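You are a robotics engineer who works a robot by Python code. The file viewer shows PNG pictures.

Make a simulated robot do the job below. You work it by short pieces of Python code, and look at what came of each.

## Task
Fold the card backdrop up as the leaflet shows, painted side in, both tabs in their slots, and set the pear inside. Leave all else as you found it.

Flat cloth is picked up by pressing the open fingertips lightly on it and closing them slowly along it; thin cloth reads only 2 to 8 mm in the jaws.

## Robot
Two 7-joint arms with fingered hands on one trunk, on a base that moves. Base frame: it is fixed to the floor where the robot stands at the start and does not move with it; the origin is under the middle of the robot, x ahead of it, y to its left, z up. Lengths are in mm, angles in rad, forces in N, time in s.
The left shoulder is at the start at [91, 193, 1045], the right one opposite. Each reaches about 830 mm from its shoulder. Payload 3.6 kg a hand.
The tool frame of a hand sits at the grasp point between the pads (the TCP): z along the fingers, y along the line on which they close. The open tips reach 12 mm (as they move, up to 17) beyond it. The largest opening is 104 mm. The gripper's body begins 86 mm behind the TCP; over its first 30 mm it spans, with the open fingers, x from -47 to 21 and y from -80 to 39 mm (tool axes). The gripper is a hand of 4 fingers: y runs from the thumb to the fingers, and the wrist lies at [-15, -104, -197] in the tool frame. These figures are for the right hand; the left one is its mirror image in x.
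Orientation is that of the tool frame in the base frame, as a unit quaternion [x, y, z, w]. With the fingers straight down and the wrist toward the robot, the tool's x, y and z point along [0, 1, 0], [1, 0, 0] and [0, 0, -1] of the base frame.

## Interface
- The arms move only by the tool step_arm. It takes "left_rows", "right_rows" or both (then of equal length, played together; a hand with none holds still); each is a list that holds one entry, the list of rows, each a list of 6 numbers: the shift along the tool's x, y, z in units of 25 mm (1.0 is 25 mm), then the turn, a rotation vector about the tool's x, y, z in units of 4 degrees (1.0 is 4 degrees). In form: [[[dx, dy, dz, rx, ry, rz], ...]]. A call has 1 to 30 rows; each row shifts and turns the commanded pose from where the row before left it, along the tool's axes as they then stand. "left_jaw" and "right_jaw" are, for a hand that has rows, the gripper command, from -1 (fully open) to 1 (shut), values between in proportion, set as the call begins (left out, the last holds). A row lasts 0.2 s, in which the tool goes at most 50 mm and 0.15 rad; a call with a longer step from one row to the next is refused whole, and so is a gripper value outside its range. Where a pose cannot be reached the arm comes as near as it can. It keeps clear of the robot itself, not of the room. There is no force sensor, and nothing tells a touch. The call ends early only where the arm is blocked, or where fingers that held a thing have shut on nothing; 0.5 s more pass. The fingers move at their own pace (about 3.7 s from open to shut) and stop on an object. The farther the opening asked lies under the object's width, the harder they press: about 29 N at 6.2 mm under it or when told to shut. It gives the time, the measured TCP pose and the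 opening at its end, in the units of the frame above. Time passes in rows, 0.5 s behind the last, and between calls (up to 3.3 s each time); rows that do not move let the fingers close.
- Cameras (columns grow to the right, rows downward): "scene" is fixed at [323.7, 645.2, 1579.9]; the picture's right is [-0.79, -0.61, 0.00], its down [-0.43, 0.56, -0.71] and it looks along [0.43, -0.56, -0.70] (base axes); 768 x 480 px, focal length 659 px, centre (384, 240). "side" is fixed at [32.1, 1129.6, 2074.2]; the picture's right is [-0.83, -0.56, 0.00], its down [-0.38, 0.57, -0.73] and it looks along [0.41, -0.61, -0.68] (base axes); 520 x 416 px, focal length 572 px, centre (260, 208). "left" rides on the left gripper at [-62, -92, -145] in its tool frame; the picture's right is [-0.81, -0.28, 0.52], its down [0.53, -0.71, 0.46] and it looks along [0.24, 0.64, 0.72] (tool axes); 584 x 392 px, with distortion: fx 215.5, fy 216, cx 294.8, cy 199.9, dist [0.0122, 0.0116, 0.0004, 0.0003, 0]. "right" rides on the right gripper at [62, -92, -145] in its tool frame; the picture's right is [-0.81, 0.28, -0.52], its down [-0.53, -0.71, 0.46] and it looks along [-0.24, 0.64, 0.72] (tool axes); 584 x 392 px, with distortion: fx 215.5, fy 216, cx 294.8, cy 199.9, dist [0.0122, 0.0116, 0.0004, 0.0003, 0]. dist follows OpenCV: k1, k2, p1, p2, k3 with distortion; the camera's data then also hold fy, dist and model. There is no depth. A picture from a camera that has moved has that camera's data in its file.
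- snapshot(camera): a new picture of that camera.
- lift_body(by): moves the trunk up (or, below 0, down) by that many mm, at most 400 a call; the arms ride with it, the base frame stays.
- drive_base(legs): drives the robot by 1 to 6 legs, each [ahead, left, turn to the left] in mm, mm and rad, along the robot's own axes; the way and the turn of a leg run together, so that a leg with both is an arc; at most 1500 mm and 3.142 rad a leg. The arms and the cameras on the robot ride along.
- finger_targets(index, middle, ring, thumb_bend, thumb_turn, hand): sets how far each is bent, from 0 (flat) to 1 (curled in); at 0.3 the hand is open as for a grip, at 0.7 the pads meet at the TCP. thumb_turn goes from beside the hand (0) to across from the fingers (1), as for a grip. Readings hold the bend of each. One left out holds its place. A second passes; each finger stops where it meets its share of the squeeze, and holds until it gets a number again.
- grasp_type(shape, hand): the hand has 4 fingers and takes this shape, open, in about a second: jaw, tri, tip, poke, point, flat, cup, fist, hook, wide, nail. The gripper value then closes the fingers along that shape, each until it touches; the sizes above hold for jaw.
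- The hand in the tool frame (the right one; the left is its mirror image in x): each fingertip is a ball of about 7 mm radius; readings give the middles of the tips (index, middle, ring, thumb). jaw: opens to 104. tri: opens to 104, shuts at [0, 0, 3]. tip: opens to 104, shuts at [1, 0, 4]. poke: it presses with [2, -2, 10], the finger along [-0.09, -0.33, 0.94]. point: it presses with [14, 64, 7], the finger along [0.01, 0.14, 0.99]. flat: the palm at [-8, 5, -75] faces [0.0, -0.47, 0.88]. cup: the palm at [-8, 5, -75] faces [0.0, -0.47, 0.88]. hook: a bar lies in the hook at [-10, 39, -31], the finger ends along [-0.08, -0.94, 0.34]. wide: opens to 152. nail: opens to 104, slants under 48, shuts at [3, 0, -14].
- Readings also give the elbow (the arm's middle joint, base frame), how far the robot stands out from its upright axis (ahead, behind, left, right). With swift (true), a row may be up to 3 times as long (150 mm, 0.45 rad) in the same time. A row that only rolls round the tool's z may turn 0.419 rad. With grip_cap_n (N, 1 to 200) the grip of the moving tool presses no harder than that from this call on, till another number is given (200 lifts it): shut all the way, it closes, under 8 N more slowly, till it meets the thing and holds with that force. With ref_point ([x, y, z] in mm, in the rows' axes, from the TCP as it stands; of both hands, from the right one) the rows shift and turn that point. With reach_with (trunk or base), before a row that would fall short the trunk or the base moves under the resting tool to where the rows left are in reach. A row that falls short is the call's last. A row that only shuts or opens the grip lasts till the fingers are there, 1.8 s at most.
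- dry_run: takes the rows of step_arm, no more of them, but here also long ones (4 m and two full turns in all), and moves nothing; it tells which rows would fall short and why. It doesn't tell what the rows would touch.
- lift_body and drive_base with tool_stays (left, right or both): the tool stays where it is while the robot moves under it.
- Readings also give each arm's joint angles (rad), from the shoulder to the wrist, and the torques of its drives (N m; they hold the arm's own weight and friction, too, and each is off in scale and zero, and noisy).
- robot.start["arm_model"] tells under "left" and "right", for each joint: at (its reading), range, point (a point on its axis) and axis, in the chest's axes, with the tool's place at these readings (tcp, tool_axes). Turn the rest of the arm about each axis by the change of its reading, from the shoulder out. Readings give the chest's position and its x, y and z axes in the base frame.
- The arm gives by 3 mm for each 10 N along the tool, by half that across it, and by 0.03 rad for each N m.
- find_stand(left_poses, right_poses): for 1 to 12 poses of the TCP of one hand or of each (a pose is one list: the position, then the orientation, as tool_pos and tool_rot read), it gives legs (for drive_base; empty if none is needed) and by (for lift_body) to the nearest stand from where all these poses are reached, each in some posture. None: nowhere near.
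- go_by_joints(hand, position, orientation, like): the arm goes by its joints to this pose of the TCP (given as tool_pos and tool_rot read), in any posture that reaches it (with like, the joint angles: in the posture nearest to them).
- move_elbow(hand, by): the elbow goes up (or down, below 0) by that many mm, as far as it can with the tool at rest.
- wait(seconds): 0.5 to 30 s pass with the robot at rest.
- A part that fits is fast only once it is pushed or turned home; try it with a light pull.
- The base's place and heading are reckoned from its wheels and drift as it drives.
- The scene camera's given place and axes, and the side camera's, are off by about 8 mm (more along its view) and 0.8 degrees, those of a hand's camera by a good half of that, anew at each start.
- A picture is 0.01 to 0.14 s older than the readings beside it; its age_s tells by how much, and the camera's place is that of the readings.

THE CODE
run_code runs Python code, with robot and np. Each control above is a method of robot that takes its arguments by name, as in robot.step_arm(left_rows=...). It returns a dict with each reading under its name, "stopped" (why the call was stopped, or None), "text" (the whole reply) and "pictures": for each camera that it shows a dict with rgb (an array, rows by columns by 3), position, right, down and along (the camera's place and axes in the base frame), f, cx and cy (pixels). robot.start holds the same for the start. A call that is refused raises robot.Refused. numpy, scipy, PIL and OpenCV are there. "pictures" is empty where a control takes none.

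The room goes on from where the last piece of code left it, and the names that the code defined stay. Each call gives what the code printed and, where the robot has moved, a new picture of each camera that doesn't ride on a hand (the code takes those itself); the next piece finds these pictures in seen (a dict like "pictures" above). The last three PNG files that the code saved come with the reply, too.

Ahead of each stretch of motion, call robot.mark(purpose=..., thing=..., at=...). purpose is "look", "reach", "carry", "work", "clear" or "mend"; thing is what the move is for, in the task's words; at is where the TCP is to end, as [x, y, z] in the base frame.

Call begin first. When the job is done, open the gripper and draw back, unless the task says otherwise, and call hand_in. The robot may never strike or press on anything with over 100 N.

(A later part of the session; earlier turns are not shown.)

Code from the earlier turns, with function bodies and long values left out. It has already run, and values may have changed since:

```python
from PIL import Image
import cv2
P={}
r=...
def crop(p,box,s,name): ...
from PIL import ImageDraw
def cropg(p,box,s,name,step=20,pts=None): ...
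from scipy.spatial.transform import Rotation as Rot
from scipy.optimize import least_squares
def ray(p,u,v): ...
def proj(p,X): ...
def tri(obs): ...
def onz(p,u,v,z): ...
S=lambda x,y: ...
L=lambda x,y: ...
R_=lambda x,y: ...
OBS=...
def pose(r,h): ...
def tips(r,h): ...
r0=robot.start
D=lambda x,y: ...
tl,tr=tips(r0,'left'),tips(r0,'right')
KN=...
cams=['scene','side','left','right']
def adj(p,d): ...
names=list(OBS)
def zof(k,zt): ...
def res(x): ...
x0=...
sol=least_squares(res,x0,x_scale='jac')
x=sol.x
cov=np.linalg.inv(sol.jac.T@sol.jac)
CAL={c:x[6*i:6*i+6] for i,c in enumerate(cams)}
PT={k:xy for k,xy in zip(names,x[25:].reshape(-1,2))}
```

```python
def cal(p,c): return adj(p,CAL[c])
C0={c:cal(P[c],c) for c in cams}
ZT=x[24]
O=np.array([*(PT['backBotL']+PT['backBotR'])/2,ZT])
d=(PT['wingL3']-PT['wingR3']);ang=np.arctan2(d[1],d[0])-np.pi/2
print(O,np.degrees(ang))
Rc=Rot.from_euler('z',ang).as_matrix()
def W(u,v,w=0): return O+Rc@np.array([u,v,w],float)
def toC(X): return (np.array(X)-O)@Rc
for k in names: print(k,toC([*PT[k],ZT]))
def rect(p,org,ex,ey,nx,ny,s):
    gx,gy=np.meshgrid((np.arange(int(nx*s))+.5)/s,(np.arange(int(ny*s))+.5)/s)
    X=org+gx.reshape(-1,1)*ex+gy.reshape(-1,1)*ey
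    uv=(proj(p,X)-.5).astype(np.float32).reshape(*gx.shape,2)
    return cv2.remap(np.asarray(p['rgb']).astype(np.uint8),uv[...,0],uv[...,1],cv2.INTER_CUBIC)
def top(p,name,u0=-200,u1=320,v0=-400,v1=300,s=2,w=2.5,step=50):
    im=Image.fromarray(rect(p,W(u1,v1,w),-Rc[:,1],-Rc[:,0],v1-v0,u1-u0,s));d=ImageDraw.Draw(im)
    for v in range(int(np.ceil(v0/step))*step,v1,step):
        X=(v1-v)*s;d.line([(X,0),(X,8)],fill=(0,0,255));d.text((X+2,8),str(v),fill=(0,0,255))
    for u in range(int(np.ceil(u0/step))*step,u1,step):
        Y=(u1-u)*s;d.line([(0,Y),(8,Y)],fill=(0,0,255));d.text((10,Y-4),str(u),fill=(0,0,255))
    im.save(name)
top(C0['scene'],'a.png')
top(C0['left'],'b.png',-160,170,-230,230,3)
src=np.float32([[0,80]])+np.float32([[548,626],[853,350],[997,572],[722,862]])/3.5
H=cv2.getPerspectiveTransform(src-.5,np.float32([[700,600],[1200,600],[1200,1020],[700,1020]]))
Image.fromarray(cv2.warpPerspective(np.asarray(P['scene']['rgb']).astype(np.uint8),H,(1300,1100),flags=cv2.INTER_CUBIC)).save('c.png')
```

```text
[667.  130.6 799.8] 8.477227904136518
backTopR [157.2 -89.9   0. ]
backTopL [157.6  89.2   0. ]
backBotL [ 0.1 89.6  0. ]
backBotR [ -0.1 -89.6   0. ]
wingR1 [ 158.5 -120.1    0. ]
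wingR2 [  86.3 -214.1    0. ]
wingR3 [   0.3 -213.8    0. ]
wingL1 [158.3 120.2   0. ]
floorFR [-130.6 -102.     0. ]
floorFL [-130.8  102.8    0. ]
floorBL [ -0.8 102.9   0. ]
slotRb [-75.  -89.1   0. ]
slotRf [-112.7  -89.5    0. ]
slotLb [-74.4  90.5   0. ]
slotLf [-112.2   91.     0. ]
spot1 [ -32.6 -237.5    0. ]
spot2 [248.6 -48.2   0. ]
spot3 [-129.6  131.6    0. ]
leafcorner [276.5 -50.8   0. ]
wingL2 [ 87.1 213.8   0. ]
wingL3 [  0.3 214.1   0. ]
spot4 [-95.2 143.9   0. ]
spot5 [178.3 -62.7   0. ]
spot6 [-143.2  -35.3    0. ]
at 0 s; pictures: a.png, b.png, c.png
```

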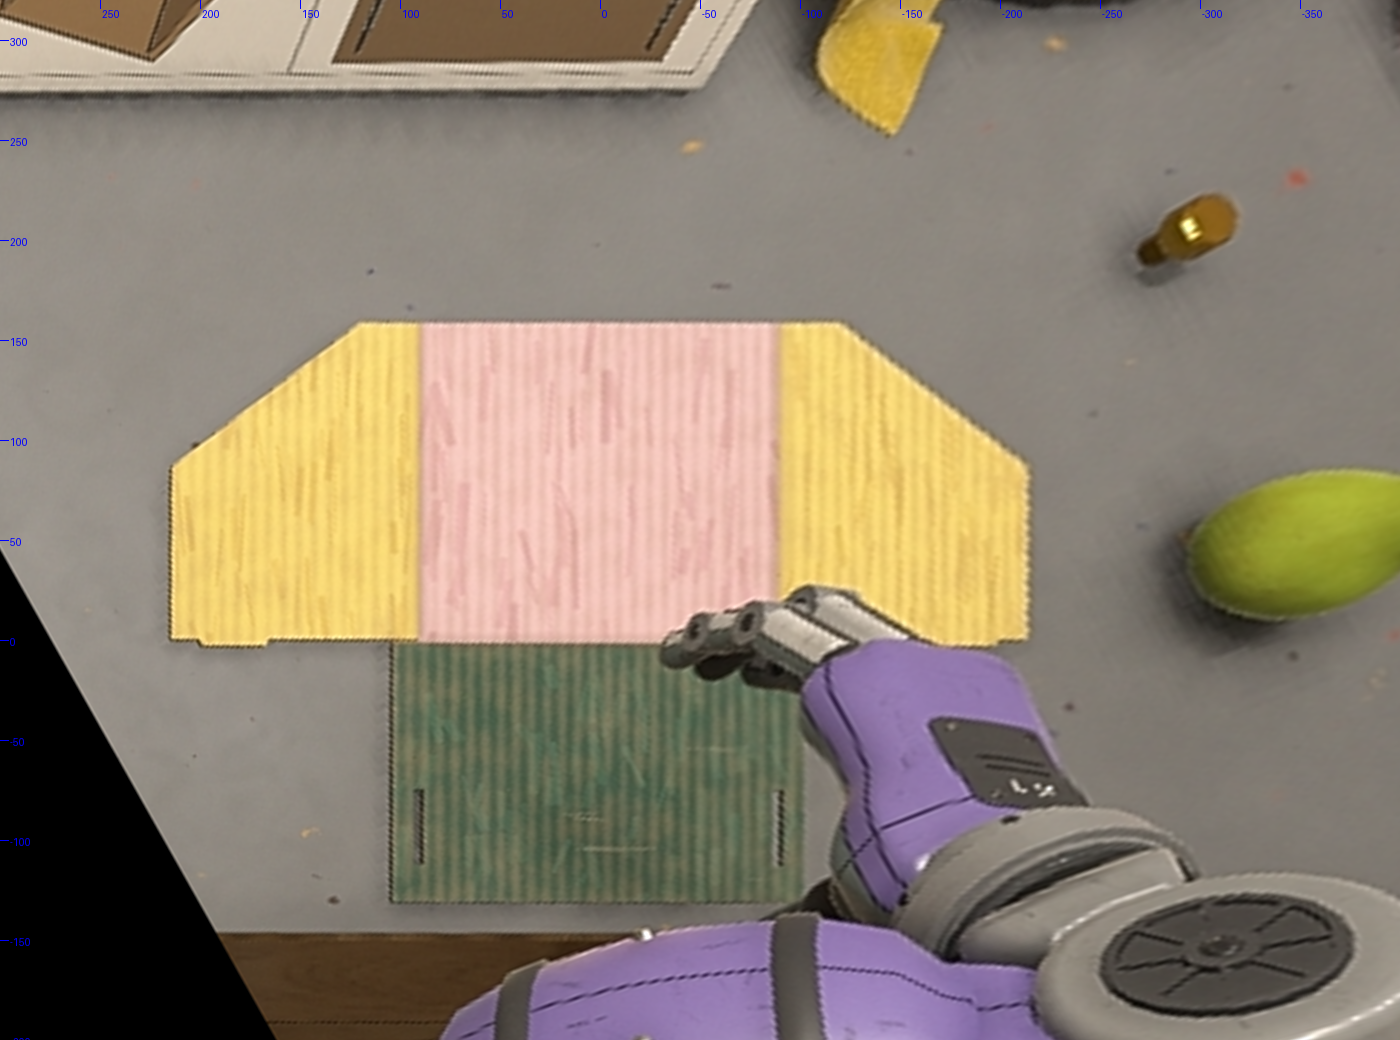

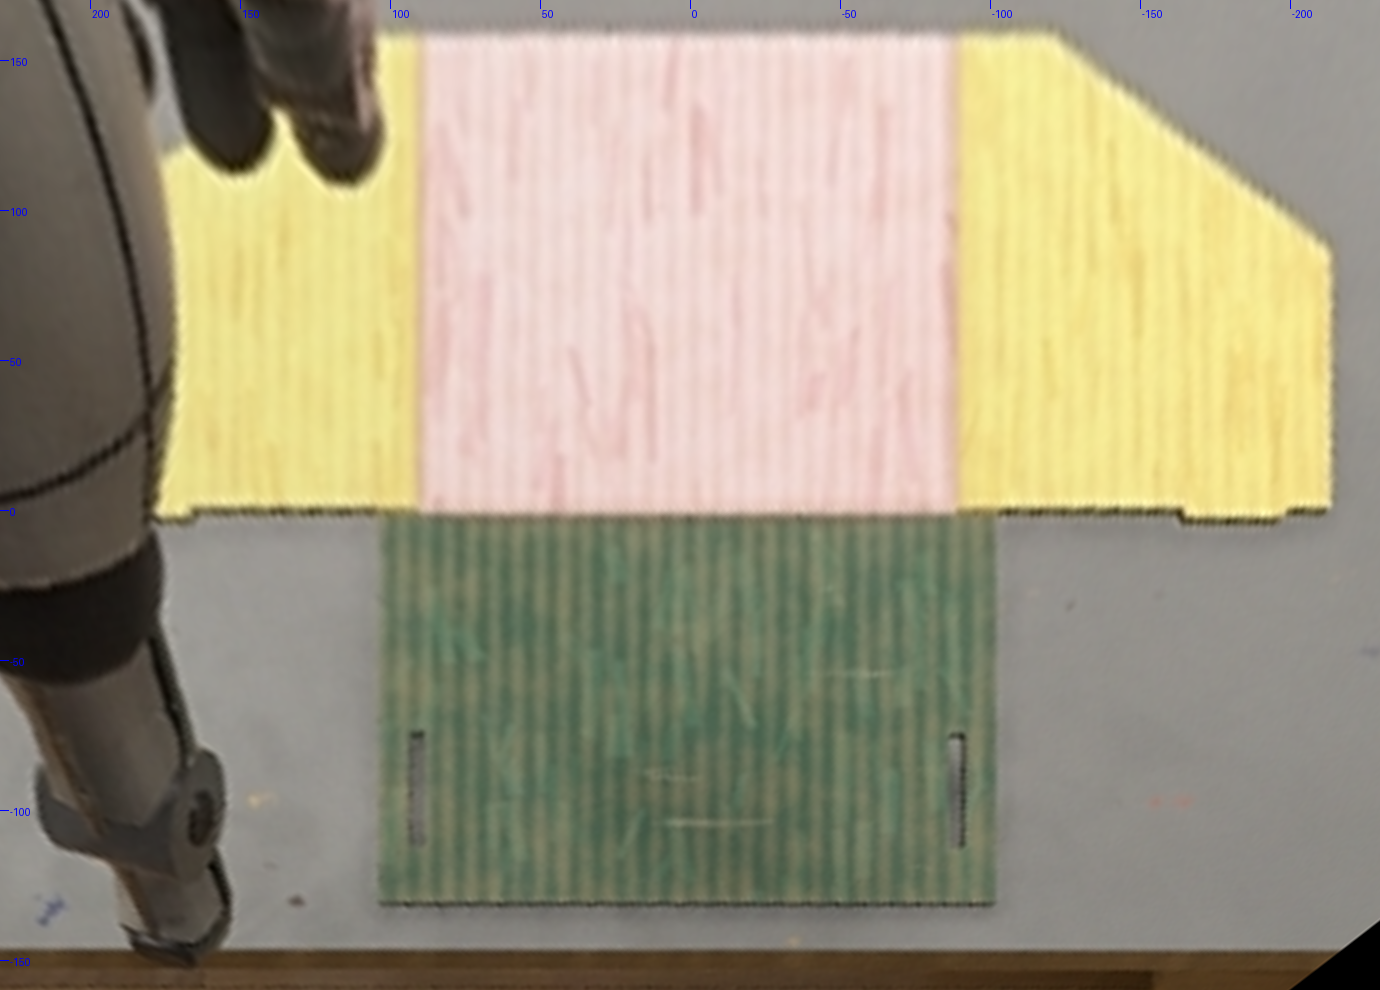

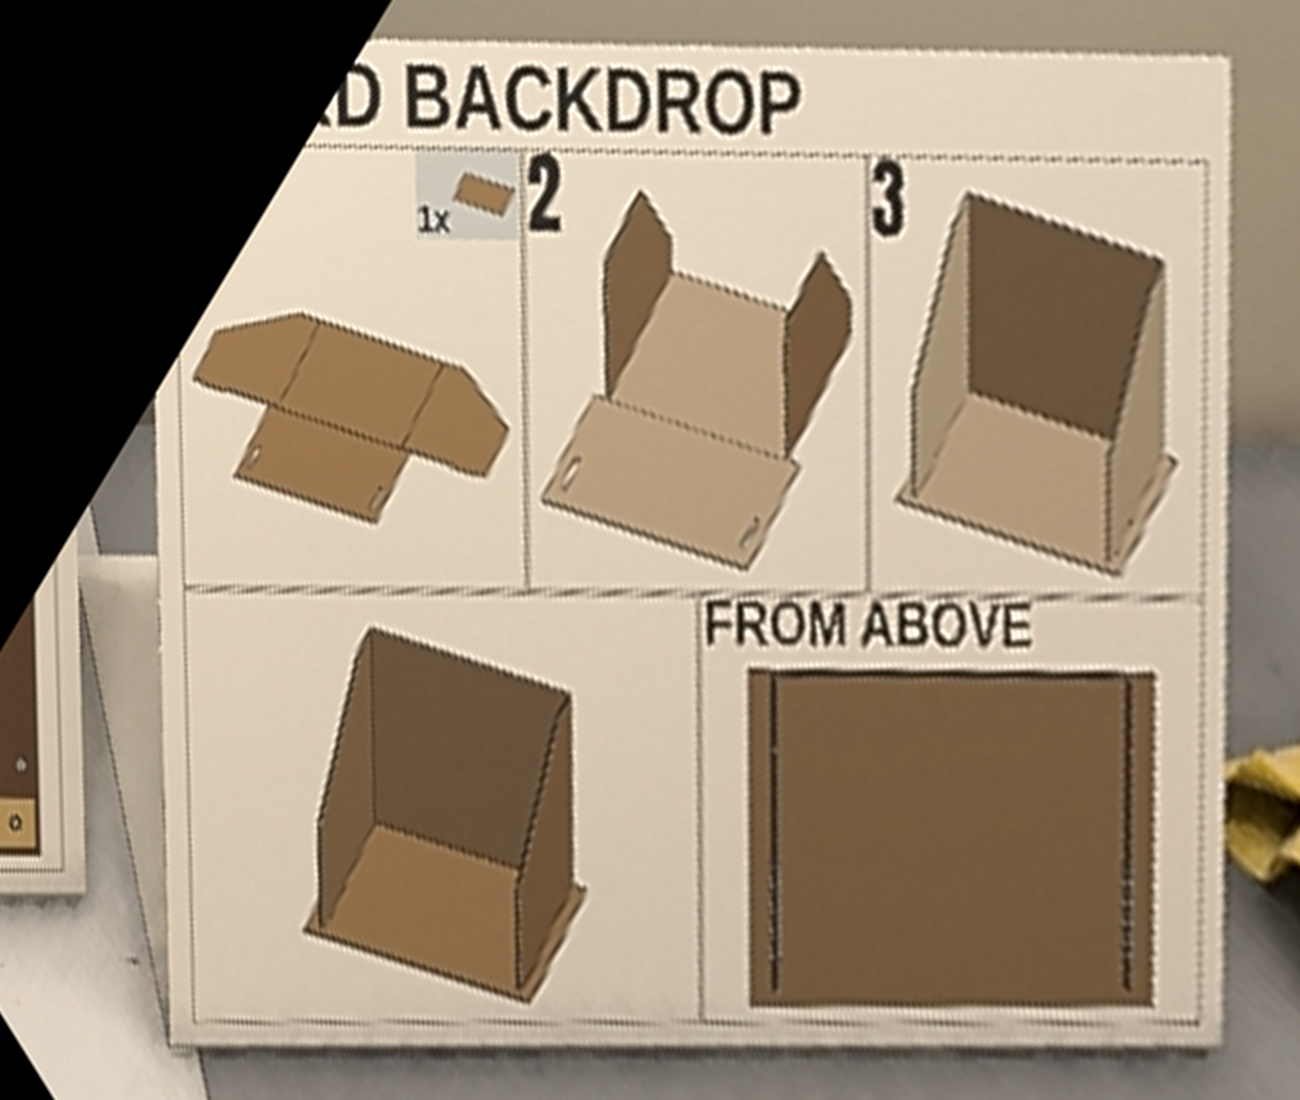

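```python
print('stem',tri([(C0['scene'],(440+402/8,130+236/8)),(C0['side'],D(674,124)),(C0['right'],(622/2,259/2))]))
Xp,e=tri([(C0['scene'],(440+356/8,130+470/8)),(C0['side'],D(663,215)),(C0['right'],(230+380/6,140+48/6))]);print('belly',Xp,toC(Xp),e)
print('dia',310/8/659.4*((Xp-C0['scene']['position'])@C0['scene']['along']))
AM=r0['arm_model']
def fk(h,q):
    m=AM[h];R=np.eye(3);t=np.zeros(3);pts=[];axs=[]
    for i in range(7):
        a=np.array(m['axis'][i]);a=a/np.linalg.norm(a);p=np.array(m['point'][i])
        pts.append(R@p+t);axs.append(R@a)
        Ri=Rot.from_rotvec(a*(q[i]-m['at'][i])).as_matrix()
        t=t+R@(p-Ri@p);R=R@Ri
    return R@np.array(m['tcp'])+t,R@np.array(m['tool_axes']).T,np.array(pts),np.array(axs)
def chest(r): return np.array(r['chest position']),np.array(r['chest axes']).T
def ik(h,p,R,ch,q0):
    c,Rch=ch;pc=Rch.T@(p-c);Rt=Rch.T@R;lo,hi=np.array(AM[h]['range']).T
    def f(q):
        t,Rq,_,_=fk(h,q)
        m=np.minimum(q-lo,hi-q)
        return np.concatenate([t-pc,300*Rot.from_matrix(Rq@Rt.T).as_rotvec(),1.0*(q-q0),8*np.maximum(0,.35-m)])
    s=least_squares(f,np.clip(q0,lo+1e-3,hi-1e-3),bounds=(lo,hi))
    return s.x,np.linalg.norm(s.fun[:6]),np.minimum(s.x-lo,hi-s.x).min(),c+fk(h,s.x)[2]@Rch.T
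def ori(yaw,pitch=0,roll=0):
    # yaw: direction of tool y in the card frame; pitch>0 raises the finger side; roll about tool y
    R0=np.array([[0,1,0],[1,0,0],[0,0,-1.]]).T
    return Rc@Rot.from_euler('z',yaw,degrees=True).as_matrix()@R0@Rot.from_euler('x',-pitch,degrees=True).as_matrix()@Rot.from_euler('y',roll,degrees=True).as_matrix()
print(ori(0,20).round(2).tolist())
def chest_at(dx,dy,th):
    c,Rch=chest(r0);Rz=Rot.from_euler('z',th).as_matrix();return Rz@c+[dx,dy,0],Rz@Rch
tests=[('right',W(45,-185,5),ori(90,5)),('right',W(45,-20,125),ori(90,5)),('left',W(45,185,5),ori(-90,5)),('left',W(45,20,125),ori(-90,5)),
('left',W(130,0,5),ori(0,-5)),('right',W(130,0,5),ori(0,-5)),('right',W(-30,0,165),ori(0,-5)),('right',W(-30,0,165),ori(0,25)),('left',W(-150,40,10),ori(-40,30)),('right',W(-150,-40,10),ori(40,30)),('right',W(45,-320,35),ori(20,30)),('right',W(-65,0,35),ori(0,30)),('left',W(-50,60,5),ori(-70,0))]
for dx in [0,100,160]:
    ch=chest_at(dx*np.cos(ang),dx*np.sin(ang),ang if dx else 0);print(dx)
    for h,p,R in tests:
        q,e,m,pts=ik(h,p,R,ch,np.array(AM[h]['at']));print(h,toC(p),q.round(2).tolist(),round(e,1),round(m,2),'elbow',toC(pts[3]))
```

```text
stem (array([ 747.3, -180. ,  895. ]), [0.7, 1.2, 1.7])
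belly [ 749.1 -177.2  829.2] [  35.8 -316.5   29.4] [0.6, 0.5, 0.6]
dia 69.5674619810874
[[-0.15, 0.93, 0.34], [0.99, 0.14, 0.05], [0.0, 0.34, -0.94]]
0
right [  45. -185.    5.] [2.17, 0.05, -2.57, 0.22, -2.86, -1.35, -1.8] 74.0 0.0 elbow [-308.1 -279.3  214.9]
right [ 45. -20. 125.] [2.41, -0.19, -2.57, 0.29, -2.86, -1.28, -1.49] 70.4 0.0 elbow [-307.5 -204.4  284.9]
left [ 45. 185.   5.] [2.01, 0.44, -0.46, 0.2, 1.24, -1.65, -1.73] 31.8 0.16 elbow [-257.8  225.   219.3]
left [ 45.  20. 125.] [2.22, 0.18, -0.46, 0.2, 1.2, -1.65, -1.4] 16.8 0.17 elbow [-248.4  144.6  278.2]
left [130.   0.   5.] [2.07, 0.01, -0.86, 0.2, 0.67, -1.03, 0.34] 12.8 0.17 elbow [-254.2   80.8  225.3]
right [130.   0.   5.] [2.11, -0.37, -1.52, 0.2, -1.97, 0.87, -2.6] 78.7 0.03 elbow [-320.  -136.7  222.3]
right [-30.  -0. 165.] [2.32, -0.11, -1.31, 0.95, -2.05, 1.5, -2.27] 0.0 0.29 elbow [-307.5 -218.3  292.3]
right [-30.  -0. 165.] [2.29, 0.11, -1.51, 1.56, -2.53, 1.38, -1.76] 0.0 0.33 elbow [-309.1 -285.2  276.1]
left [-150.   40.   10.] [0.88, 1.1, -0.52, 2.3, 0.56, -0.63, 0.57] 0.0 0.21 elbow [-456.3  404.8  101.2]
right [-150.  -40.   10.] [1.35, 0.54, -1.0, 2.07, -2.64, 0.83, -2.68] 0.1 0.22 elbow [-441.6 -402.3   46.2]
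right [  45. -320.   35.] [2.22, 0.74, -1.94, 1.26, -1.58, 0.07, -3.0] 5.0 0.0 elbow [-398.7 -459.6  241.8]
right [-65.  -0.  35.] [2.51, -0.05, -2.21, 1.73, -2.62, 1.22, -0.97] 0.0 0.25 elbow [-314.3 -239.4  326.3]
left [-50.  60.   5.] [1.51, 0.61, -0.52, 1.44, 1.28, -1.49, -0.63] 0.0 0.52 elbow [-316.3  277.8   98.1]
100
right [  45. -185.    5.] [2.08, 0.19, -2.57, 0.03, -2.86, -1.65, -1.78] 50.3 0.0 elbow [-183.  -267.3  185.2]
right [ 45. -20. 125.] [2.78, 0.43, -2.28, 1.86, -1.57, 0.21, -3.0] 151.4 0.0 elbow [-232.7 -332.1  391.2]
left [ 45. 185.   5.] [1.76, 0.54, -0.66, 0.87, 1.58, -1.68, -1.37] 0.0 0.33 elbow [-226.3  306.5  149.3]
left [ 45.  20. 125.] [1.94, 0.29, -0.69, 1.02, 1.53, -1.67, -0.93] 0.0 0.33 elbow [-186.8  232.7  191.8]
left [130.   0.   5.] [1.84, 0.13, -0.96, 1.03, 0.61, -1.39, 0.69] 0.0 0.53 elbow [-188.2  179.4  153.4]
right [130.   0.   5.] [1.99, 0.01, -1.24, 0.85, -2.34, 1.28, -2.32] 0.0 0.41 elbow [-179.6 -198.9  191.3]
right [-30.  -0. 165.] [2.37, 0.3, -1.38, 1.68, -1.93, 1.68, -1.81] 0.0 0.33 elbow [-186.4 -287.7  303. ]
right [-30.  -0. 165.] [2.4, 0.35, -1.58, 2.09, -2.45, 1.69, -1.46] 0.0 0.32 elbow [-190.9 -303.8  306.1]
left [-150.   40.   10.] [0.59, 0.69, -0.28, 2.51, 0.63, -0.94, 0.14] 7.6 0.0 elbow [-467.   353.5   -2.4]
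right [-150.  -40.   10.] [0.82, 0.63, -0.64, 2.51, -2.83, 1.04, -2.73] 3.2 0.0 elbow [-412.1 -394.2   -6.8]
right [  45. -320.   35.] [1.49, 1.28, -1.03, 1.84, -2.23, 0.36, -2.65] 0.0 0.35 elbow [-391.  -515.   183.1]
right [-65.  -0.  35.] [2.56, 0.09, -2.21, 2.2, -2.6, 1.61, -0.77] 0.0 0.26 elbow [-188.7 -227.1  339.4]
left [-50.  60.   5.] [1.43, 0.6, -0.62, 1.81, 1.28, -1.49, -0.41] 0.0 0.52 elbow [-277.8  323.    76.6]
160
right [  45. -185.    5.] [2.7, 0.71, -2.57, 2.01, -1.98, 0.07, -3.0] 139.5 0.0 elbow [-199.3 -414.5  342.7]
right [ 45. -20. 125.] [2.68, 0.55, -2.04, 1.98, -1.57, 0.47, -3.0] 125.8 0.0 elbow [-174.1 -363.8  364.2]
left [ 45. 185.   5.] [1.53, 0.69, -0.55, 1.31, 1.63, -1.67, -1.17] 0.0 0.34 elbow [-214.7  349.8  112. ]
left [ 45.  20. 125.] [1.81, 0.41, -0.66, 1.42, 1.57, -1.67, -0.7] 0.0 0.34 elbow [-147.   271.   157.1]
left [130.   0.   5.] [1.74, 0.26, -0.96, 1.42, 0.59, -1.57, 0.84] 0.0 0.44 elbow [-143.7  218.5  124.2]
right [130.   0.   5.] [1.92, 0.17, -1.25, 1.28, -2.39, 1.46, -2.11] 0.0 0.47 elbow [-124.1 -247.8  170.1]
right [-30.  -0. 165.] [2.46, 0.34, -1.45, 1.91, -1.82, 1.68, -1.6] 0.0 0.33 elbow [-135.9 -300.9  329.6]
right [-30.  -0. 165.] [2.63, 0.3, -1.73, 2.27, -2.27, 1.71, -1.18] 0.0 0.25 elbow [-147.5 -289.3  369.2]
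left [-150.   40.   10.] [0.35, 0.02, 0.13, 2.51, 0.89, -1.32, -0.61] 51.4 0.0 elbow [-483.4  172.1  -63.4]
right [-150.  -40.   10.] [0.64, 0.61, -0.61, 2.51, -2.86, 0.92, -2.83] 49.3 0.0 elbow [-398.8 -387.3  -20.7]
right [  45. -320.   35.] [1.26, 1.46, -0.9, 2.06, -2.53, 0.32, -2.31] 0.0 0.33 elbow [-378.8 -530.9  210.2]
right [-65.  -0.  35.] [2.62, -0.05, -2.23, 2.35, -2.48, 1.74, -0.56] 0.1 0.16 elbow [-138.2 -183.3  358.6]
left [-50.  60.   5.] [1.33, 0.71, -0.61, 2.06, 1.28, -1.47, -0.26] 0.0 0.45 elbow [-248.2  351.6   71.2]
at 0 s; pictures: none, as the robot has not moved
```

```python
print((Rc.T@ori(-55,0,40)).round(2).tolist())
tests=[('right',W(-72,5,12),ori(15,0)),('right',W(36,-316,35),ori(-55,0,40)),('right',W(-65,10,35),ori(-55,0,40)),('right',W(-200,10,120),ori(-55,0,40)),('right',W(-90,-90,100),ori(-60,0,20)),('right',W(-90,-90,100),ori(-90,0,40)),
('left',W(45,-190,5),ori(-90,-5)),('left',W(45,-20,125),ori(-90,-5)),('left',W(45,190,5),ori(-90,5)),('left',W(45,20,125),ori(-90,5)),('left',W(135,30,5),ori(0,-5)),('left',W(85,30,115),ori(0,-5)),('left',W(-30,30,165),ori(0,-5))]
for dx,th in [(120,0),(120,ang),(150,0),(150,ang)]:
    ch=chest_at(dx*np.cos(th/2),dx*np.sin(th/2),th);print(dx,th);Q={h:np.array(AM[h]['at']) for h in AM}
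    for h,p,R in tests:
        q,e,m,pts=ik(h,p,R,ch,Q[h]);Q[h]=q;print(h,toC(p),q.round(2).tolist(),round(e,1),round(m,2),'elbow',toC(pts[3]),'wr',toC(pts[5]))
pl=lambda p,R:[*map(float,p),*map(float,Rot.from_matrix(R).as_quat())]
print(robot.find_stand(left_poses=[pl(p,R) for h,p,R in tests if h=='left'],right_poses=[pl(p,R) for h,p,R in tests if h=='right'][:3])['text'])
cropg(P['side'],(260,180,520,416),4,'a.png',pts=proj(C0['side'],[[x,y,z] for x in(0,100,200,300,400) for y in (-250,0,250) for z in (200,)]))
```

```text
[[0.63, 0.57, 0.53], [0.44, -0.82, 0.37], [0.64, 0.0, -0.77]]
120 0
right [-72.   5.  12.] [1.84, 0.15, -1.35, 1.91, -2.47, 1.6, -1.96] 0.0 0.4 elbow [-208.4 -315.6  143.6] wr [-169.   -36.5  209.3]
right [  36. -316.   35.] [1.96, 0.96, -1.52, 2.01, -2.63, 1.21, -0.83] 0.1 0.23 elbow [-337.3 -517.6  200.1] wr [-137.1 -309.8  176.7]
right [-65.  10.  35.] [2.38, -0.09, -1.93, 1.97, -2.28, 1.7, 0.05] 0.0 0.31 elbow [-188.6 -244.1  292.9] wr [-238.1   16.3  176.6]
right [-200.   10.  120.] [2.75, -0.22, -1.69, 2.31, -1.78, 1.82, 0.41] 0.1 0.18 elbow [-232.6 -195.   400.9] wr [-373.    16.3  261.6]
right [-90. -90. 100.] [2.65, 0.15, -1.84, 2.07, -1.78, 1.69, -0.26] 0.0 0.31 elbow [-220.6 -313.1  376.9] wr [-212.8  -40.3  280.4]
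right [-90. -90. 100.] [2.73, -0.11, -1.97, 1.98, -1.63, 1.78, 0.47] 0.0 0.22 elbow [-222.8 -232.2  393. ] wr [-228.2   14.4  241.6]
left [  45. -190.    5.] [1.78, 0.06, -0.79, 1.01, 1.16, -1.48, -0.73] 0.0 0.46 elbow [-150.5   81.8  137.8] wr [  60.  -103.1  210.5]
left [ 45. -20. 125.] [1.96, 0.52, -0.85, 1.3, 1.57, -1.67, -0.69] 0.0 0.34 elbow [-145.8  222.5  199.4] wr [ 60.   66.9 330.5]
left [ 45. 190.   5.] [1.59, 0.9, -0.65, 1.14, 1.78, -1.62, -1.31] 0.0 0.39 elbow [-225.   333.1  146.8] wr [ 60.  311.3 192.3]
left [ 45.  20. 125.] [1.86, 0.65, -0.73, 1.34, 1.7, -1.62, -0.8] 0.0 0.39 elbow [-166.2  263.9  179.8] wr [ 60.  141.3 312.3]
left [135.  30.   5.] [1.68, 0.49, -0.8, 1.39, 0.63, -1.52, 0.71] 0.0 0.49 elbow [-166.9  217.7  122.6] wr [ 48.1  45.  210.6]
left [ 85.  30. 115.] [1.99, 0.66, -1.03, 1.63, 0.94, -1.68, 0.92] 0.0 0.33 elbow [-159.2  259.5  206.4] wr [ -1.9  45.  320.6]
left [-30.  30. 165.] [2.39, 0.87, -1.38, 2.07, 1.3, -1.68, 1.3] 0.0 0.33 elbow [-193.3  313.6  294.4] wr [-116.9   45.   370.6]
120 0.14795553836912045
right [-72.   5.  12.] [1.81, 0.36, -1.3, 2.06, -2.47, 1.66, -1.91] 0.0 0.35 elbow [-185.  -317.   139.8] wr [-169.   -36.5  209.3]
right [  36. -316.   35.] [1.77, 1.21, -1.31, 2.11, -2.65, 1.2, -0.86] 0.1 0.22 elbow [-340.9 -514.5  195.6] wr [-137.1 -309.8  176.7]
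right [-65.  10.  35.] [2.47, 0.06, -2.03, 2.12, -2.22, 1.7, 0.19] 0.0 0.31 elbow [-163.2 -224.8  318.1] wr [-238.1   16.3  176.6]
right [-200.   10.  120.] [2.78, -0.11, -1.73, 2.42, -1.7, 1.83, 0.53] 0.1 0.09 elbow [-210.3 -169.7  412.1] wr [-373.    16.4  261.6]
right [-90. -90. 100.] [2.69, 0.34, -1.9, 2.21, -1.76, 1.72, -0.18] 0.0 0.28 elbow [-196.6 -311.4  380.4] wr [-212.8  -40.3  280.4]
right [-90. -90. 100.] [2.76, 0.06, -2.05, 2.12, -1.6, 1.78, 0.57] 0.0 0.2 elbow [-197.4 -223.8  403. ] wr [-228.2   14.5  241.6]
left [  45. -190.    5.] [1.98, -0.17, -1.13, 0.65, 1.48, -1.3, -0.86] 0.1 0.23 elbow [-169.1   73.2  193.5] wr [  59.9 -103.   210.5]
left [ 45. -20. 125.] [2.07, 0.29, -1.0, 1.1, 1.62, -1.6, -0.77] 0.0 0.41 elbow [-162.1  219.   224.1] wr [ 60.   66.9 330.5]
left [ 45. 190.   5.] [1.77, 0.68, -0.85, 1.01, 1.77, -1.59, -1.33] 0.0 0.41 elbow [-226.4  332.5  156.5] wr [ 60.  311.3 192.3]
left [ 45.  20. 125.] [1.98, 0.43, -0.89, 1.17, 1.73, -1.56, -0.86] 0.0 0.45 elbow [-177.7  263.2  200.9] wr [ 60.  141.3 312.3]
left [135.  30.   5.] [1.82, 0.28, -1.0, 1.2, 0.69, -1.42, 0.72] 0.0 0.59 elbow [-176.4  217.   148.8] wr [ 48.1  45.  210.6]
left [ 85.  30. 115.] [2.01, 0.39, -1.03, 1.47, 0.87, -1.66, 0.86] 0.0 0.34 elbow [-172.   248.5  204.6] wr [ -1.9  45.  320.6]
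left [-30.  30. 165.] [2.34, 0.62, -1.34, 1.94, 1.26, -1.68, 1.27] 0.0 0.33 elbow [-201.1  310.7  292.5] wr [-116.9   45.   370.6]
150 0
right [-72.   5.  12.] [1.85, 0.15, -1.39, 2.0, -2.47, 1.66, -1.88] 0.0 0.35 elbow [-178.  -318.5  144.5] wr [-169.   -36.5  209.3]
right [  36. -316.   35.] [1.97, 1.01, -1.54, 2.13, -2.66, 1.25, -0.78] 0.1 0.2 elbow [-322.1 -530.8  203.4] wr [-137.1 -309.8  176.7]
right [-65.  10.  35.] [2.43, -0.14, -1.95, 2.04, -2.22, 1.73, 0.16] 0.0 0.26 elbow [-162.5 -230.8  307.2] wr [-238.1   16.2  176.6]
right [-200.   10.  120.] [2.78, -0.29, -1.63, 2.34, -1.7, 1.84, 0.5] 0.1 0.11 elbow [-211.7 -176.3  405.4] wr [-373.    16.3  261.7]
right [-90. -90. 100.] [2.68, 0.13, -1.82, 2.15, -1.73, 1.71, -0.16] 0.0 0.29 elbow [-193.  -309.7  384.4] wr [-212.8  -40.3  280.3]
right [-90. -90. 100.] [2.75, -0.14, -1.94, 2.05, -1.58, 1.8, 0.56] 0.0 0.2 elbow [-196.3 -227.4  397.4] wr [-228.2   14.4  241.6]
left [  45. -190.    5.] [1.72, 0.13, -0.82, 1.22, 1.17, -1.51, -0.61] 0.0 0.5 elbow [-125.4   99.7  119.5] wr [  60.  -103.1  210.6]
left [ 45. -20. 125.] [1.91, 0.59, -0.82, 1.48, 1.6, -1.67, -0.6] 0.0 0.34 elbow [-125.3  238.6  189.2] wr [ 60.   66.9 330.5]
left [ 45. 190.   5.] [1.48, 1.0, -0.61, 1.32, 1.84, -1.57, -1.25] 0.0 0.44 elbow [-222.4  352.8  144.1] wr [ 60.  311.3 192.3]
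left [ 45.  20. 125.] [1.8, 0.73, -0.7, 1.51, 1.73, -1.59, -0.72] 0.0 0.41 elbow [-150.6  281.2  171.3] wr [ 60.  141.3 312.3]
left [135.  30.   5.] [1.62, 0.55, -0.78, 1.56, 0.63, -1.58, 0.76] 0.0 0.42 elbow [-149.4  231.8  111.1] wr [ 48.1  45.  210.6]
left [ 85.  30. 115.] [2.02, 0.74, -1.09, 1.78, 1.01, -1.68, 1.02] 0.0 0.32 elbow [-139.5  276.7  215. ] wr [ -1.9  45.  320.6]
left [-30.  30. 165.] [2.45, 0.91, -1.42, 2.18, 1.36, -1.68, 1.37] 0.0 0.33 elbow [-174.9  320.7  304.2] wr [-116.9   45.   370.6]
150 0.14795553836912045
right [-72.   5.  12.] [1.9, 0.37, -1.41, 2.16, -2.42, 1.67, -1.76] 0.0 0.34 elbow [-148.6 -321.2  161.1] wr [-169.   -36.5  209.4]
right [  36. -316.   35.] [1.81, 1.28, -1.39, 2.23, -2.67, 1.23, -0.79] 0.1 0.19 elbow [-328.  -525.3  206.4] wr [-137.1 -309.8  176.7]
right [-65.  10.  35.] [2.54, -0.02, -2.06, 2.19, -2.14, 1.69, 0.32] 0.0 0.31 elbow [-140.2 -203.3  337.8] wr [-238.1   16.3  176.6]
right [-200.   10.  120.] [2.8, -0.19, -1.67, 2.45, -1.6, 1.85, 0.64] 0.1 0.06 elbow [-189.9 -146.9  415.2] wr [-373.    16.4  261.6]
right [-90. -90. 100.] [2.71, 0.32, -1.88, 2.3, -1.7, 1.74, -0.08] 0.0 0.21 elbow [-168.2 -305.3  387.7] wr [-212.7  -40.3  280.4]
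right [-90. -90. 100.] [2.78, 0.02, -2.01, 2.2, -1.53, 1.8, 0.67] 0.0 0.19 elbow [-170.9 -215.5  407.7] wr [-228.2   14.5  241.6]
left [  45. -190.    5.] [1.86, -0.09, -1.02, 0.95, 1.3, -1.38, -0.69] 0.0 0.31 elbow [-141.1   98.6  158.7] wr [  60.  -103.1  210.5]
left [ 45. -20. 125.] [1.98, 0.33, -0.89, 1.31, 1.55, -1.66, -0.66] 0.0 0.35 elbow [-138.5  231.1  198.6] wr [ 60.   66.9 330.5]
left [ 45. 190.   5.] [1.63, 0.74, -0.69, 1.22, 1.72, -1.62, -1.24] 0.0 0.39 elbow [-221.1  348.1  133.9] wr [ 60.  311.3 192.3]
left [ 45.  20. 125.] [1.87, 0.47, -0.77, 1.37, 1.66, -1.61, -0.75] 0.0 0.4 elbow [-157.9  273.2  174.9] wr [ 60.  141.3 312.3]
left [135.  30.   5.] [1.7, 0.31, -0.87, 1.39, 0.58, -1.54, 0.72] 0.0 0.46 elbow [-160.4  223.3  118.3] wr [ 48.1  45.  210.6]
left [ 85.  30. 115.] [2.03, 0.47, -1.1, 1.63, 0.95, -1.68, 0.97] 0.0 0.33 elbow [-149.5  269.1  212. ] wr [ -1.9  45.  320.6]
left [-30.  30. 165.] [2.4, 0.66, -1.38, 2.06, 1.31, -1.68, 1.35] 0.0 0.33 elbow [-180.5  319.4  304.2] wr [-116.9   45.   370.6]
legs: [[225.0, 0.0, 0.0]]
by: 0.0
at 0 s; pictures: scene, side, a.png
```

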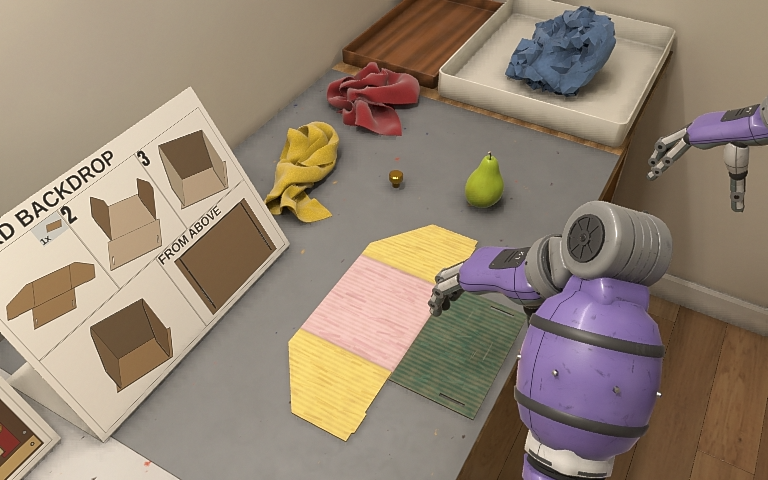

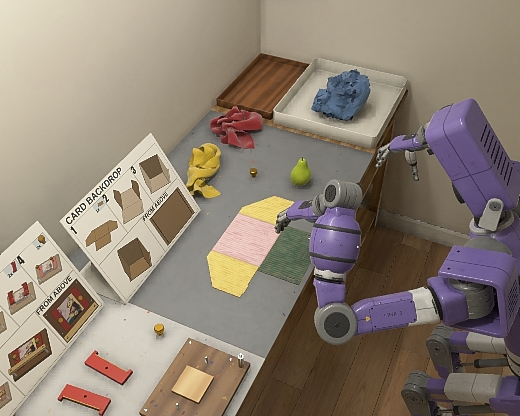

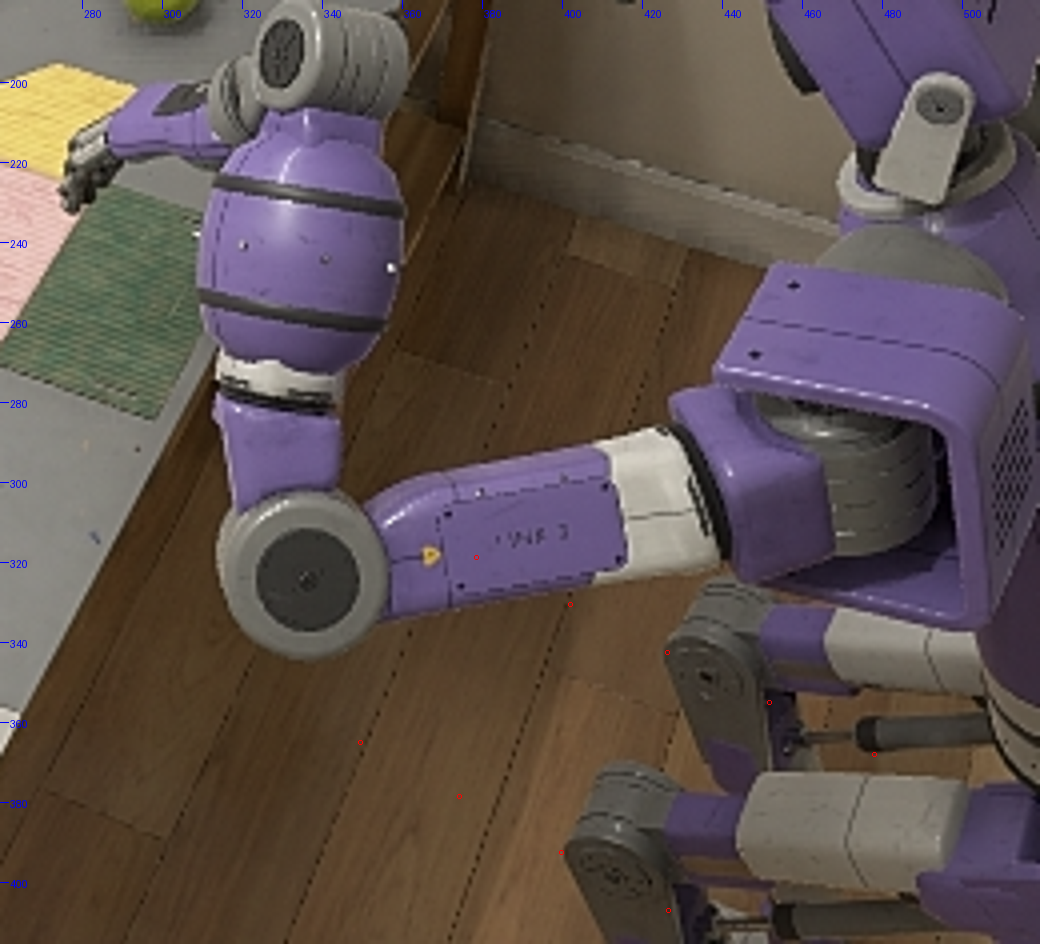

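```python
ch=chest_at(140,0,0);q=np.array(AM['right']['at'])
for p,R in [(W(0,-220,120),ori(-45,-5)),(W(45,-190,5),ori(-90,-5)),(W(45,-150,95),ori(-90,-5)),(W(45,-20,125),ori(-90,-5))]:
    q,e,m,pts=ik('right',p,R,ch,q);print(toC(p),q.round(2).tolist(),round(e,1),round(m,2),'elbow',toC(pts[3]),'wr',toC(pts[5]))
assert e<1
robot.mark(purpose='reach',thing='card backdrop',at=[664,202,997])
r=robot.drive_base(legs=[[140,0,0]]);print(r['stopped'])
r=robot.grasp_type(shape='nail',hand='left')
r=robot.grasp_type(shape='nail',hand='right');print(r['text'])
def snap():
    out={}
    for c in cams:
        s=robot.snapshot(camera=c);out[c]=s['pictures'][c]
    return out,s
P1,s1=snap();r1=r
print(s1.keys())
crop(P1['left'],(0,0,584,392),2,'b.png')
crop(P1['right'],(0,0,584,392),2,'c.png')
```

```text
[  -0. -220.  120.] [2.52, 0.49, -1.73, 1.78, -1.82, 1.69, -1.26] 0.0 0.31 elbow [-224.  -415.4  333.6] wr [ -72.  -169.2  325.7]
[  45. -190.    5.] [2.39, 0.06, -2.05, 1.18, -1.55, 1.67, -0.67] 0.0 0.34 elbow [-171.3 -293.5  294.4] wr [  30.1 -103.2  210.7]
[  45. -150.   95.] [2.63, -0.09, -2.16, 1.07, -1.25, 1.7, -0.77] 0.0 0.31 elbow [-187.  -245.4  359.7] wr [ 30.  -63.2 300.7]
[ 45. -20. 125.] [2.43, -0.4, -1.69, 0.62, -1.67, 2.01, -0.8] 15.8 0.0 elbow [-190.4 -148.   306.1] wr [ 15.9  53.5 330.4]
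Traceback (most recent call last):
  File "code9", line 5, in <module>
    assert e<1
           ^^^
AssertionError
at 0 s; pictures: none, as the robot has not moved
```

```python
for dx in (140,170):
  for yaw in (-90,-75):
    ch=chest_at(dx,0,0);q=np.array(AM['right']['at']);print(dx,yaw)
    for th,pi in [(0,-5),(30,-5),(60,-10),(90,-22),(120,-35)]:
        R=ori(yaw,pi);p=W(45,-90-124*np.cos(np.radians(th)),124*np.sin(np.radians(th)))-R@[3,20,5]
        q,e,m,pts=ik('right',p,R,ch,q);print(th,toC(p),q.round(2).tolist(),round(e,1),round(m,2),'elbow',toC(pts[3]),'wr',toC(pts[5]))
```

```text
140 -90
0 [  42.  -194.5    6.7] [2.37, 0.09, -1.99, 1.21, -1.59, 1.71, -0.66] 0.0 0.3 elbow [-171.9 -303.3  289.6] wr [  27.1 -107.7  212.4]
30 [  42.  -177.9   68.7] [2.58, 0.0, -2.14, 1.17, -1.34, 1.67, -0.72] 0.0 0.34 elbow [-183.3 -275.7  348.3] wr [ 27.1 -91.1 274.4]
60 [  42.  -133.2  115.8] [2.65, -0.07, -2.1, 1.07, -1.21, 1.7, -0.77] 0.0 0.31 elbow [-190.9 -250.6  369.4] wr [ 27.1 -64.6 328.3]
90 [ 42.  -73.3 136.1] [2.63, -0.09, -1.96, 0.98, -1.15, 1.68, -0.76] 0.0 0.31 elbow [-189.2 -242.7  365. ] wr [ 27.  -50.5 358.2]
120 [ 42.  -14.5 123. ] [2.52, -0.08, -1.79, 0.98, -1.19, 1.58, -0.7] 0.0 0.32 elbow [-179.1 -245.2  337. ] wr [ 27.1 -42.2 344.5]
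140 -75
0 [  37.1 -196.     6.7] [2.33, 0.2, -1.89, 1.38, -1.79, 1.7, -0.81] 0.0 0.31 elbow [-177.2 -334.7  279.5] wr [   0.2 -116.   212.4]
30 [  37.1 -179.3   68.7] [2.54, 0.13, -1.99, 1.36, -1.56, 1.67, -0.85] 0.0 0.34 elbow [-185.2 -311.9  339.8] wr [  0.2 -99.4 274.4]
60 [  37.2 -134.6  115.8] [2.63, 0.03, -1.98, 1.23, -1.39, 1.67, -0.91] 0.0 0.33 elbow [-190.9 -281.7  366.8] wr [  5.  -72.3 328.3]
90 [ 37.8 -74.7 136.1] [2.61, -0.03, -1.88, 1.07, -1.27, 1.66, -0.96] 0.0 0.35 elbow [-187.7 -260.6  361.8] wr [ 17.4 -56.5 358.2]
120 [ 38.6 -15.7 123. ] [2.49, -0.08, -1.74, 0.96, -1.25, 1.61, -0.97] 0.0 0.32 elbow [-176.9 -246.9  329.9] wr [ 31.3 -46.3 344.5]
170 -90
0 [  42.  -194.5    6.7] [2.41, 0.14, -2.01, 1.38, -1.56, 1.7, -0.55] 0.0 0.3 elbow [-146.7 -321.5  301.1] wr [  27.1 -107.7  212.4]
30 [  42.  -177.9   68.7] [2.62, 0.05, -2.12, 1.35, -1.33, 1.67, -0.61] 0.0 0.34 elbow [-159.6 -294.9  360.4] wr [ 27.1 -91.1 274.4]
60 [  42.  -133.2  115.8] [2.68, -0.0, -2.04, 1.25, -1.23, 1.71, -0.65] 0.0 0.29 elbow [-165.8 -274.4  378.8] wr [ 27.1 -64.6 328.3]
90 [ 42.  -73.3 136.1] [2.64, -0.02, -1.89, 1.17, -1.18, 1.68, -0.63] 0.0 0.32 elbow [-162.7 -268.6  372.5] wr [ 27.1 -50.5 358.2]
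120 [ 42.  -14.5 123. ] [2.57, -0.02, -1.82, 1.17, -1.14, 1.53, -0.59] 0.0 0.38 elbow [-154.7 -267.2  353. ] wr [ 27.1 -42.2 344.5]
170 -75
0 [  37.1 -196.     6.7] [2.38, 0.23, -1.92, 1.54, -1.74, 1.7, -0.7] 0.0 0.31 elbow [-152.  -349.2  291.3] wr [   0.2 -116.   212.4]
30 [  37.1 -179.3   68.7] [2.58, 0.16, -2.0, 1.51, -1.53, 1.67, -0.74] 0.0 0.34 elbow [-161.8 -326.4  351.7] wr [  0.2 -99.4 274.4]
60 [  37.2 -134.6  115.8] [2.65, 0.08, -1.94, 1.39, -1.39, 1.69, -0.8] 0.0 0.32 elbow [-166.2 -301.   374. ] wr [  5.1 -72.3 328.3]
90 [ 37.8 -74.7 136.1] [2.62, 0.03, -1.84, 1.25, -1.28, 1.66, -0.84] 0.0 0.34 elbow [-161.7 -283.6  368.4] wr [ 17.4 -56.5 358.2]
120 [ 38.6 -15.7 123. ] [2.53, -0.01, -1.76, 1.16, -1.21, 1.56, -0.85] 0.0 0.39 elbow [-151.2 -270.9  342.7] wr [ 31.3 -46.3 344.5]
at 0 s; pictures: none, as the robot has not moved
```

```python
robot.mark(purpose='reach',thing='card backdrop',at=[684,202,997])
r=robot.drive_base(legs=[[160,0,0]]);print(r['stopped'])
r=robot.grasp_type(shape='nail',hand='left')
r=robot.grasp_type(shape='nail',hand='right');print(r['text'])
def snap():
    out={}
    for c in cams:
        s=robot.snapshot(camera=c);out[c]=s['pictures'][c]
    return out,s
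P1,s1=snap();r1=r
print(s1.keys())
crop(P1['left'],(0,0,584,392),2,'b.png')
crop(P1['right'],(0,0,584,392),2,'c.png')
```

```text
None
t: 3.5
left_tool_pos: [681.1, 203.5, 997.8]
left_tool_rot: [0.706, 0.708, 0.0, 0.0]
left_finger_gap: 103.8
left_shape: nail
left_bend: [0.3, 0.93, 0.95, 0.3, 0.97]
left_fingertips: [[0.1, 57.5, 2.5], [9.5, -3.9, -46.2], [25.2, -6.5, -55.5], [0.2, -59.5, 2.0]]
left_joint angles: [1.845, 0.75, -0.559, 2.049, 1.026, -2.011, 0.815]
left_joint torques: [13.01, 1.12, 5.29, -0.2, -0.44, 0.48, -0.03]
left_elbow: [481.7, 394.2, 988.2]
right_tool_pos: [581.5, -171.9, 998.7]
right_tool_rot: [0.705, 0.709, 0.001, 0.0]
right_finger_gap: 103.4
right_shape: nail
right_bend: [0.31, 0.92, 0.93, 0.3, 0.97]
right_fingertips: [[-0.5, 58.0, 2.7], [-8.7, -2.9, -46.2], [-24.5, -8.2, -50.9], [-0.3, -59.6, 2.0]]
right_joint angles: [2.028, 0.916, -0.71, 2.398, -1.782, 2.011, -1.913]
right_joint torques: [10.59, 0.96, 4.82, -1.49, -0.6, -0.33, -0.09]
right_elbow: [455.9, -428.3, 1032.5]
trunk travel left (down, up): [-273.0, 263.0]
robot x, y, heading: [155.2, 5.0, 0.005]
stands out: [592.0, 289.0, 472.0, 503.0]
chest position: [232.0, -0.3, 1056.7]
chest axes: [[0.813, 0.0028, -0.5822], [-0.0034, 1.0, 0.0], [0.5822, 0.002, 0.813]]
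dict_keys(['stopped', 'text', 'taken', 'pictures'])
at 4 s; pictures: scene, side, b.png, c.png
```

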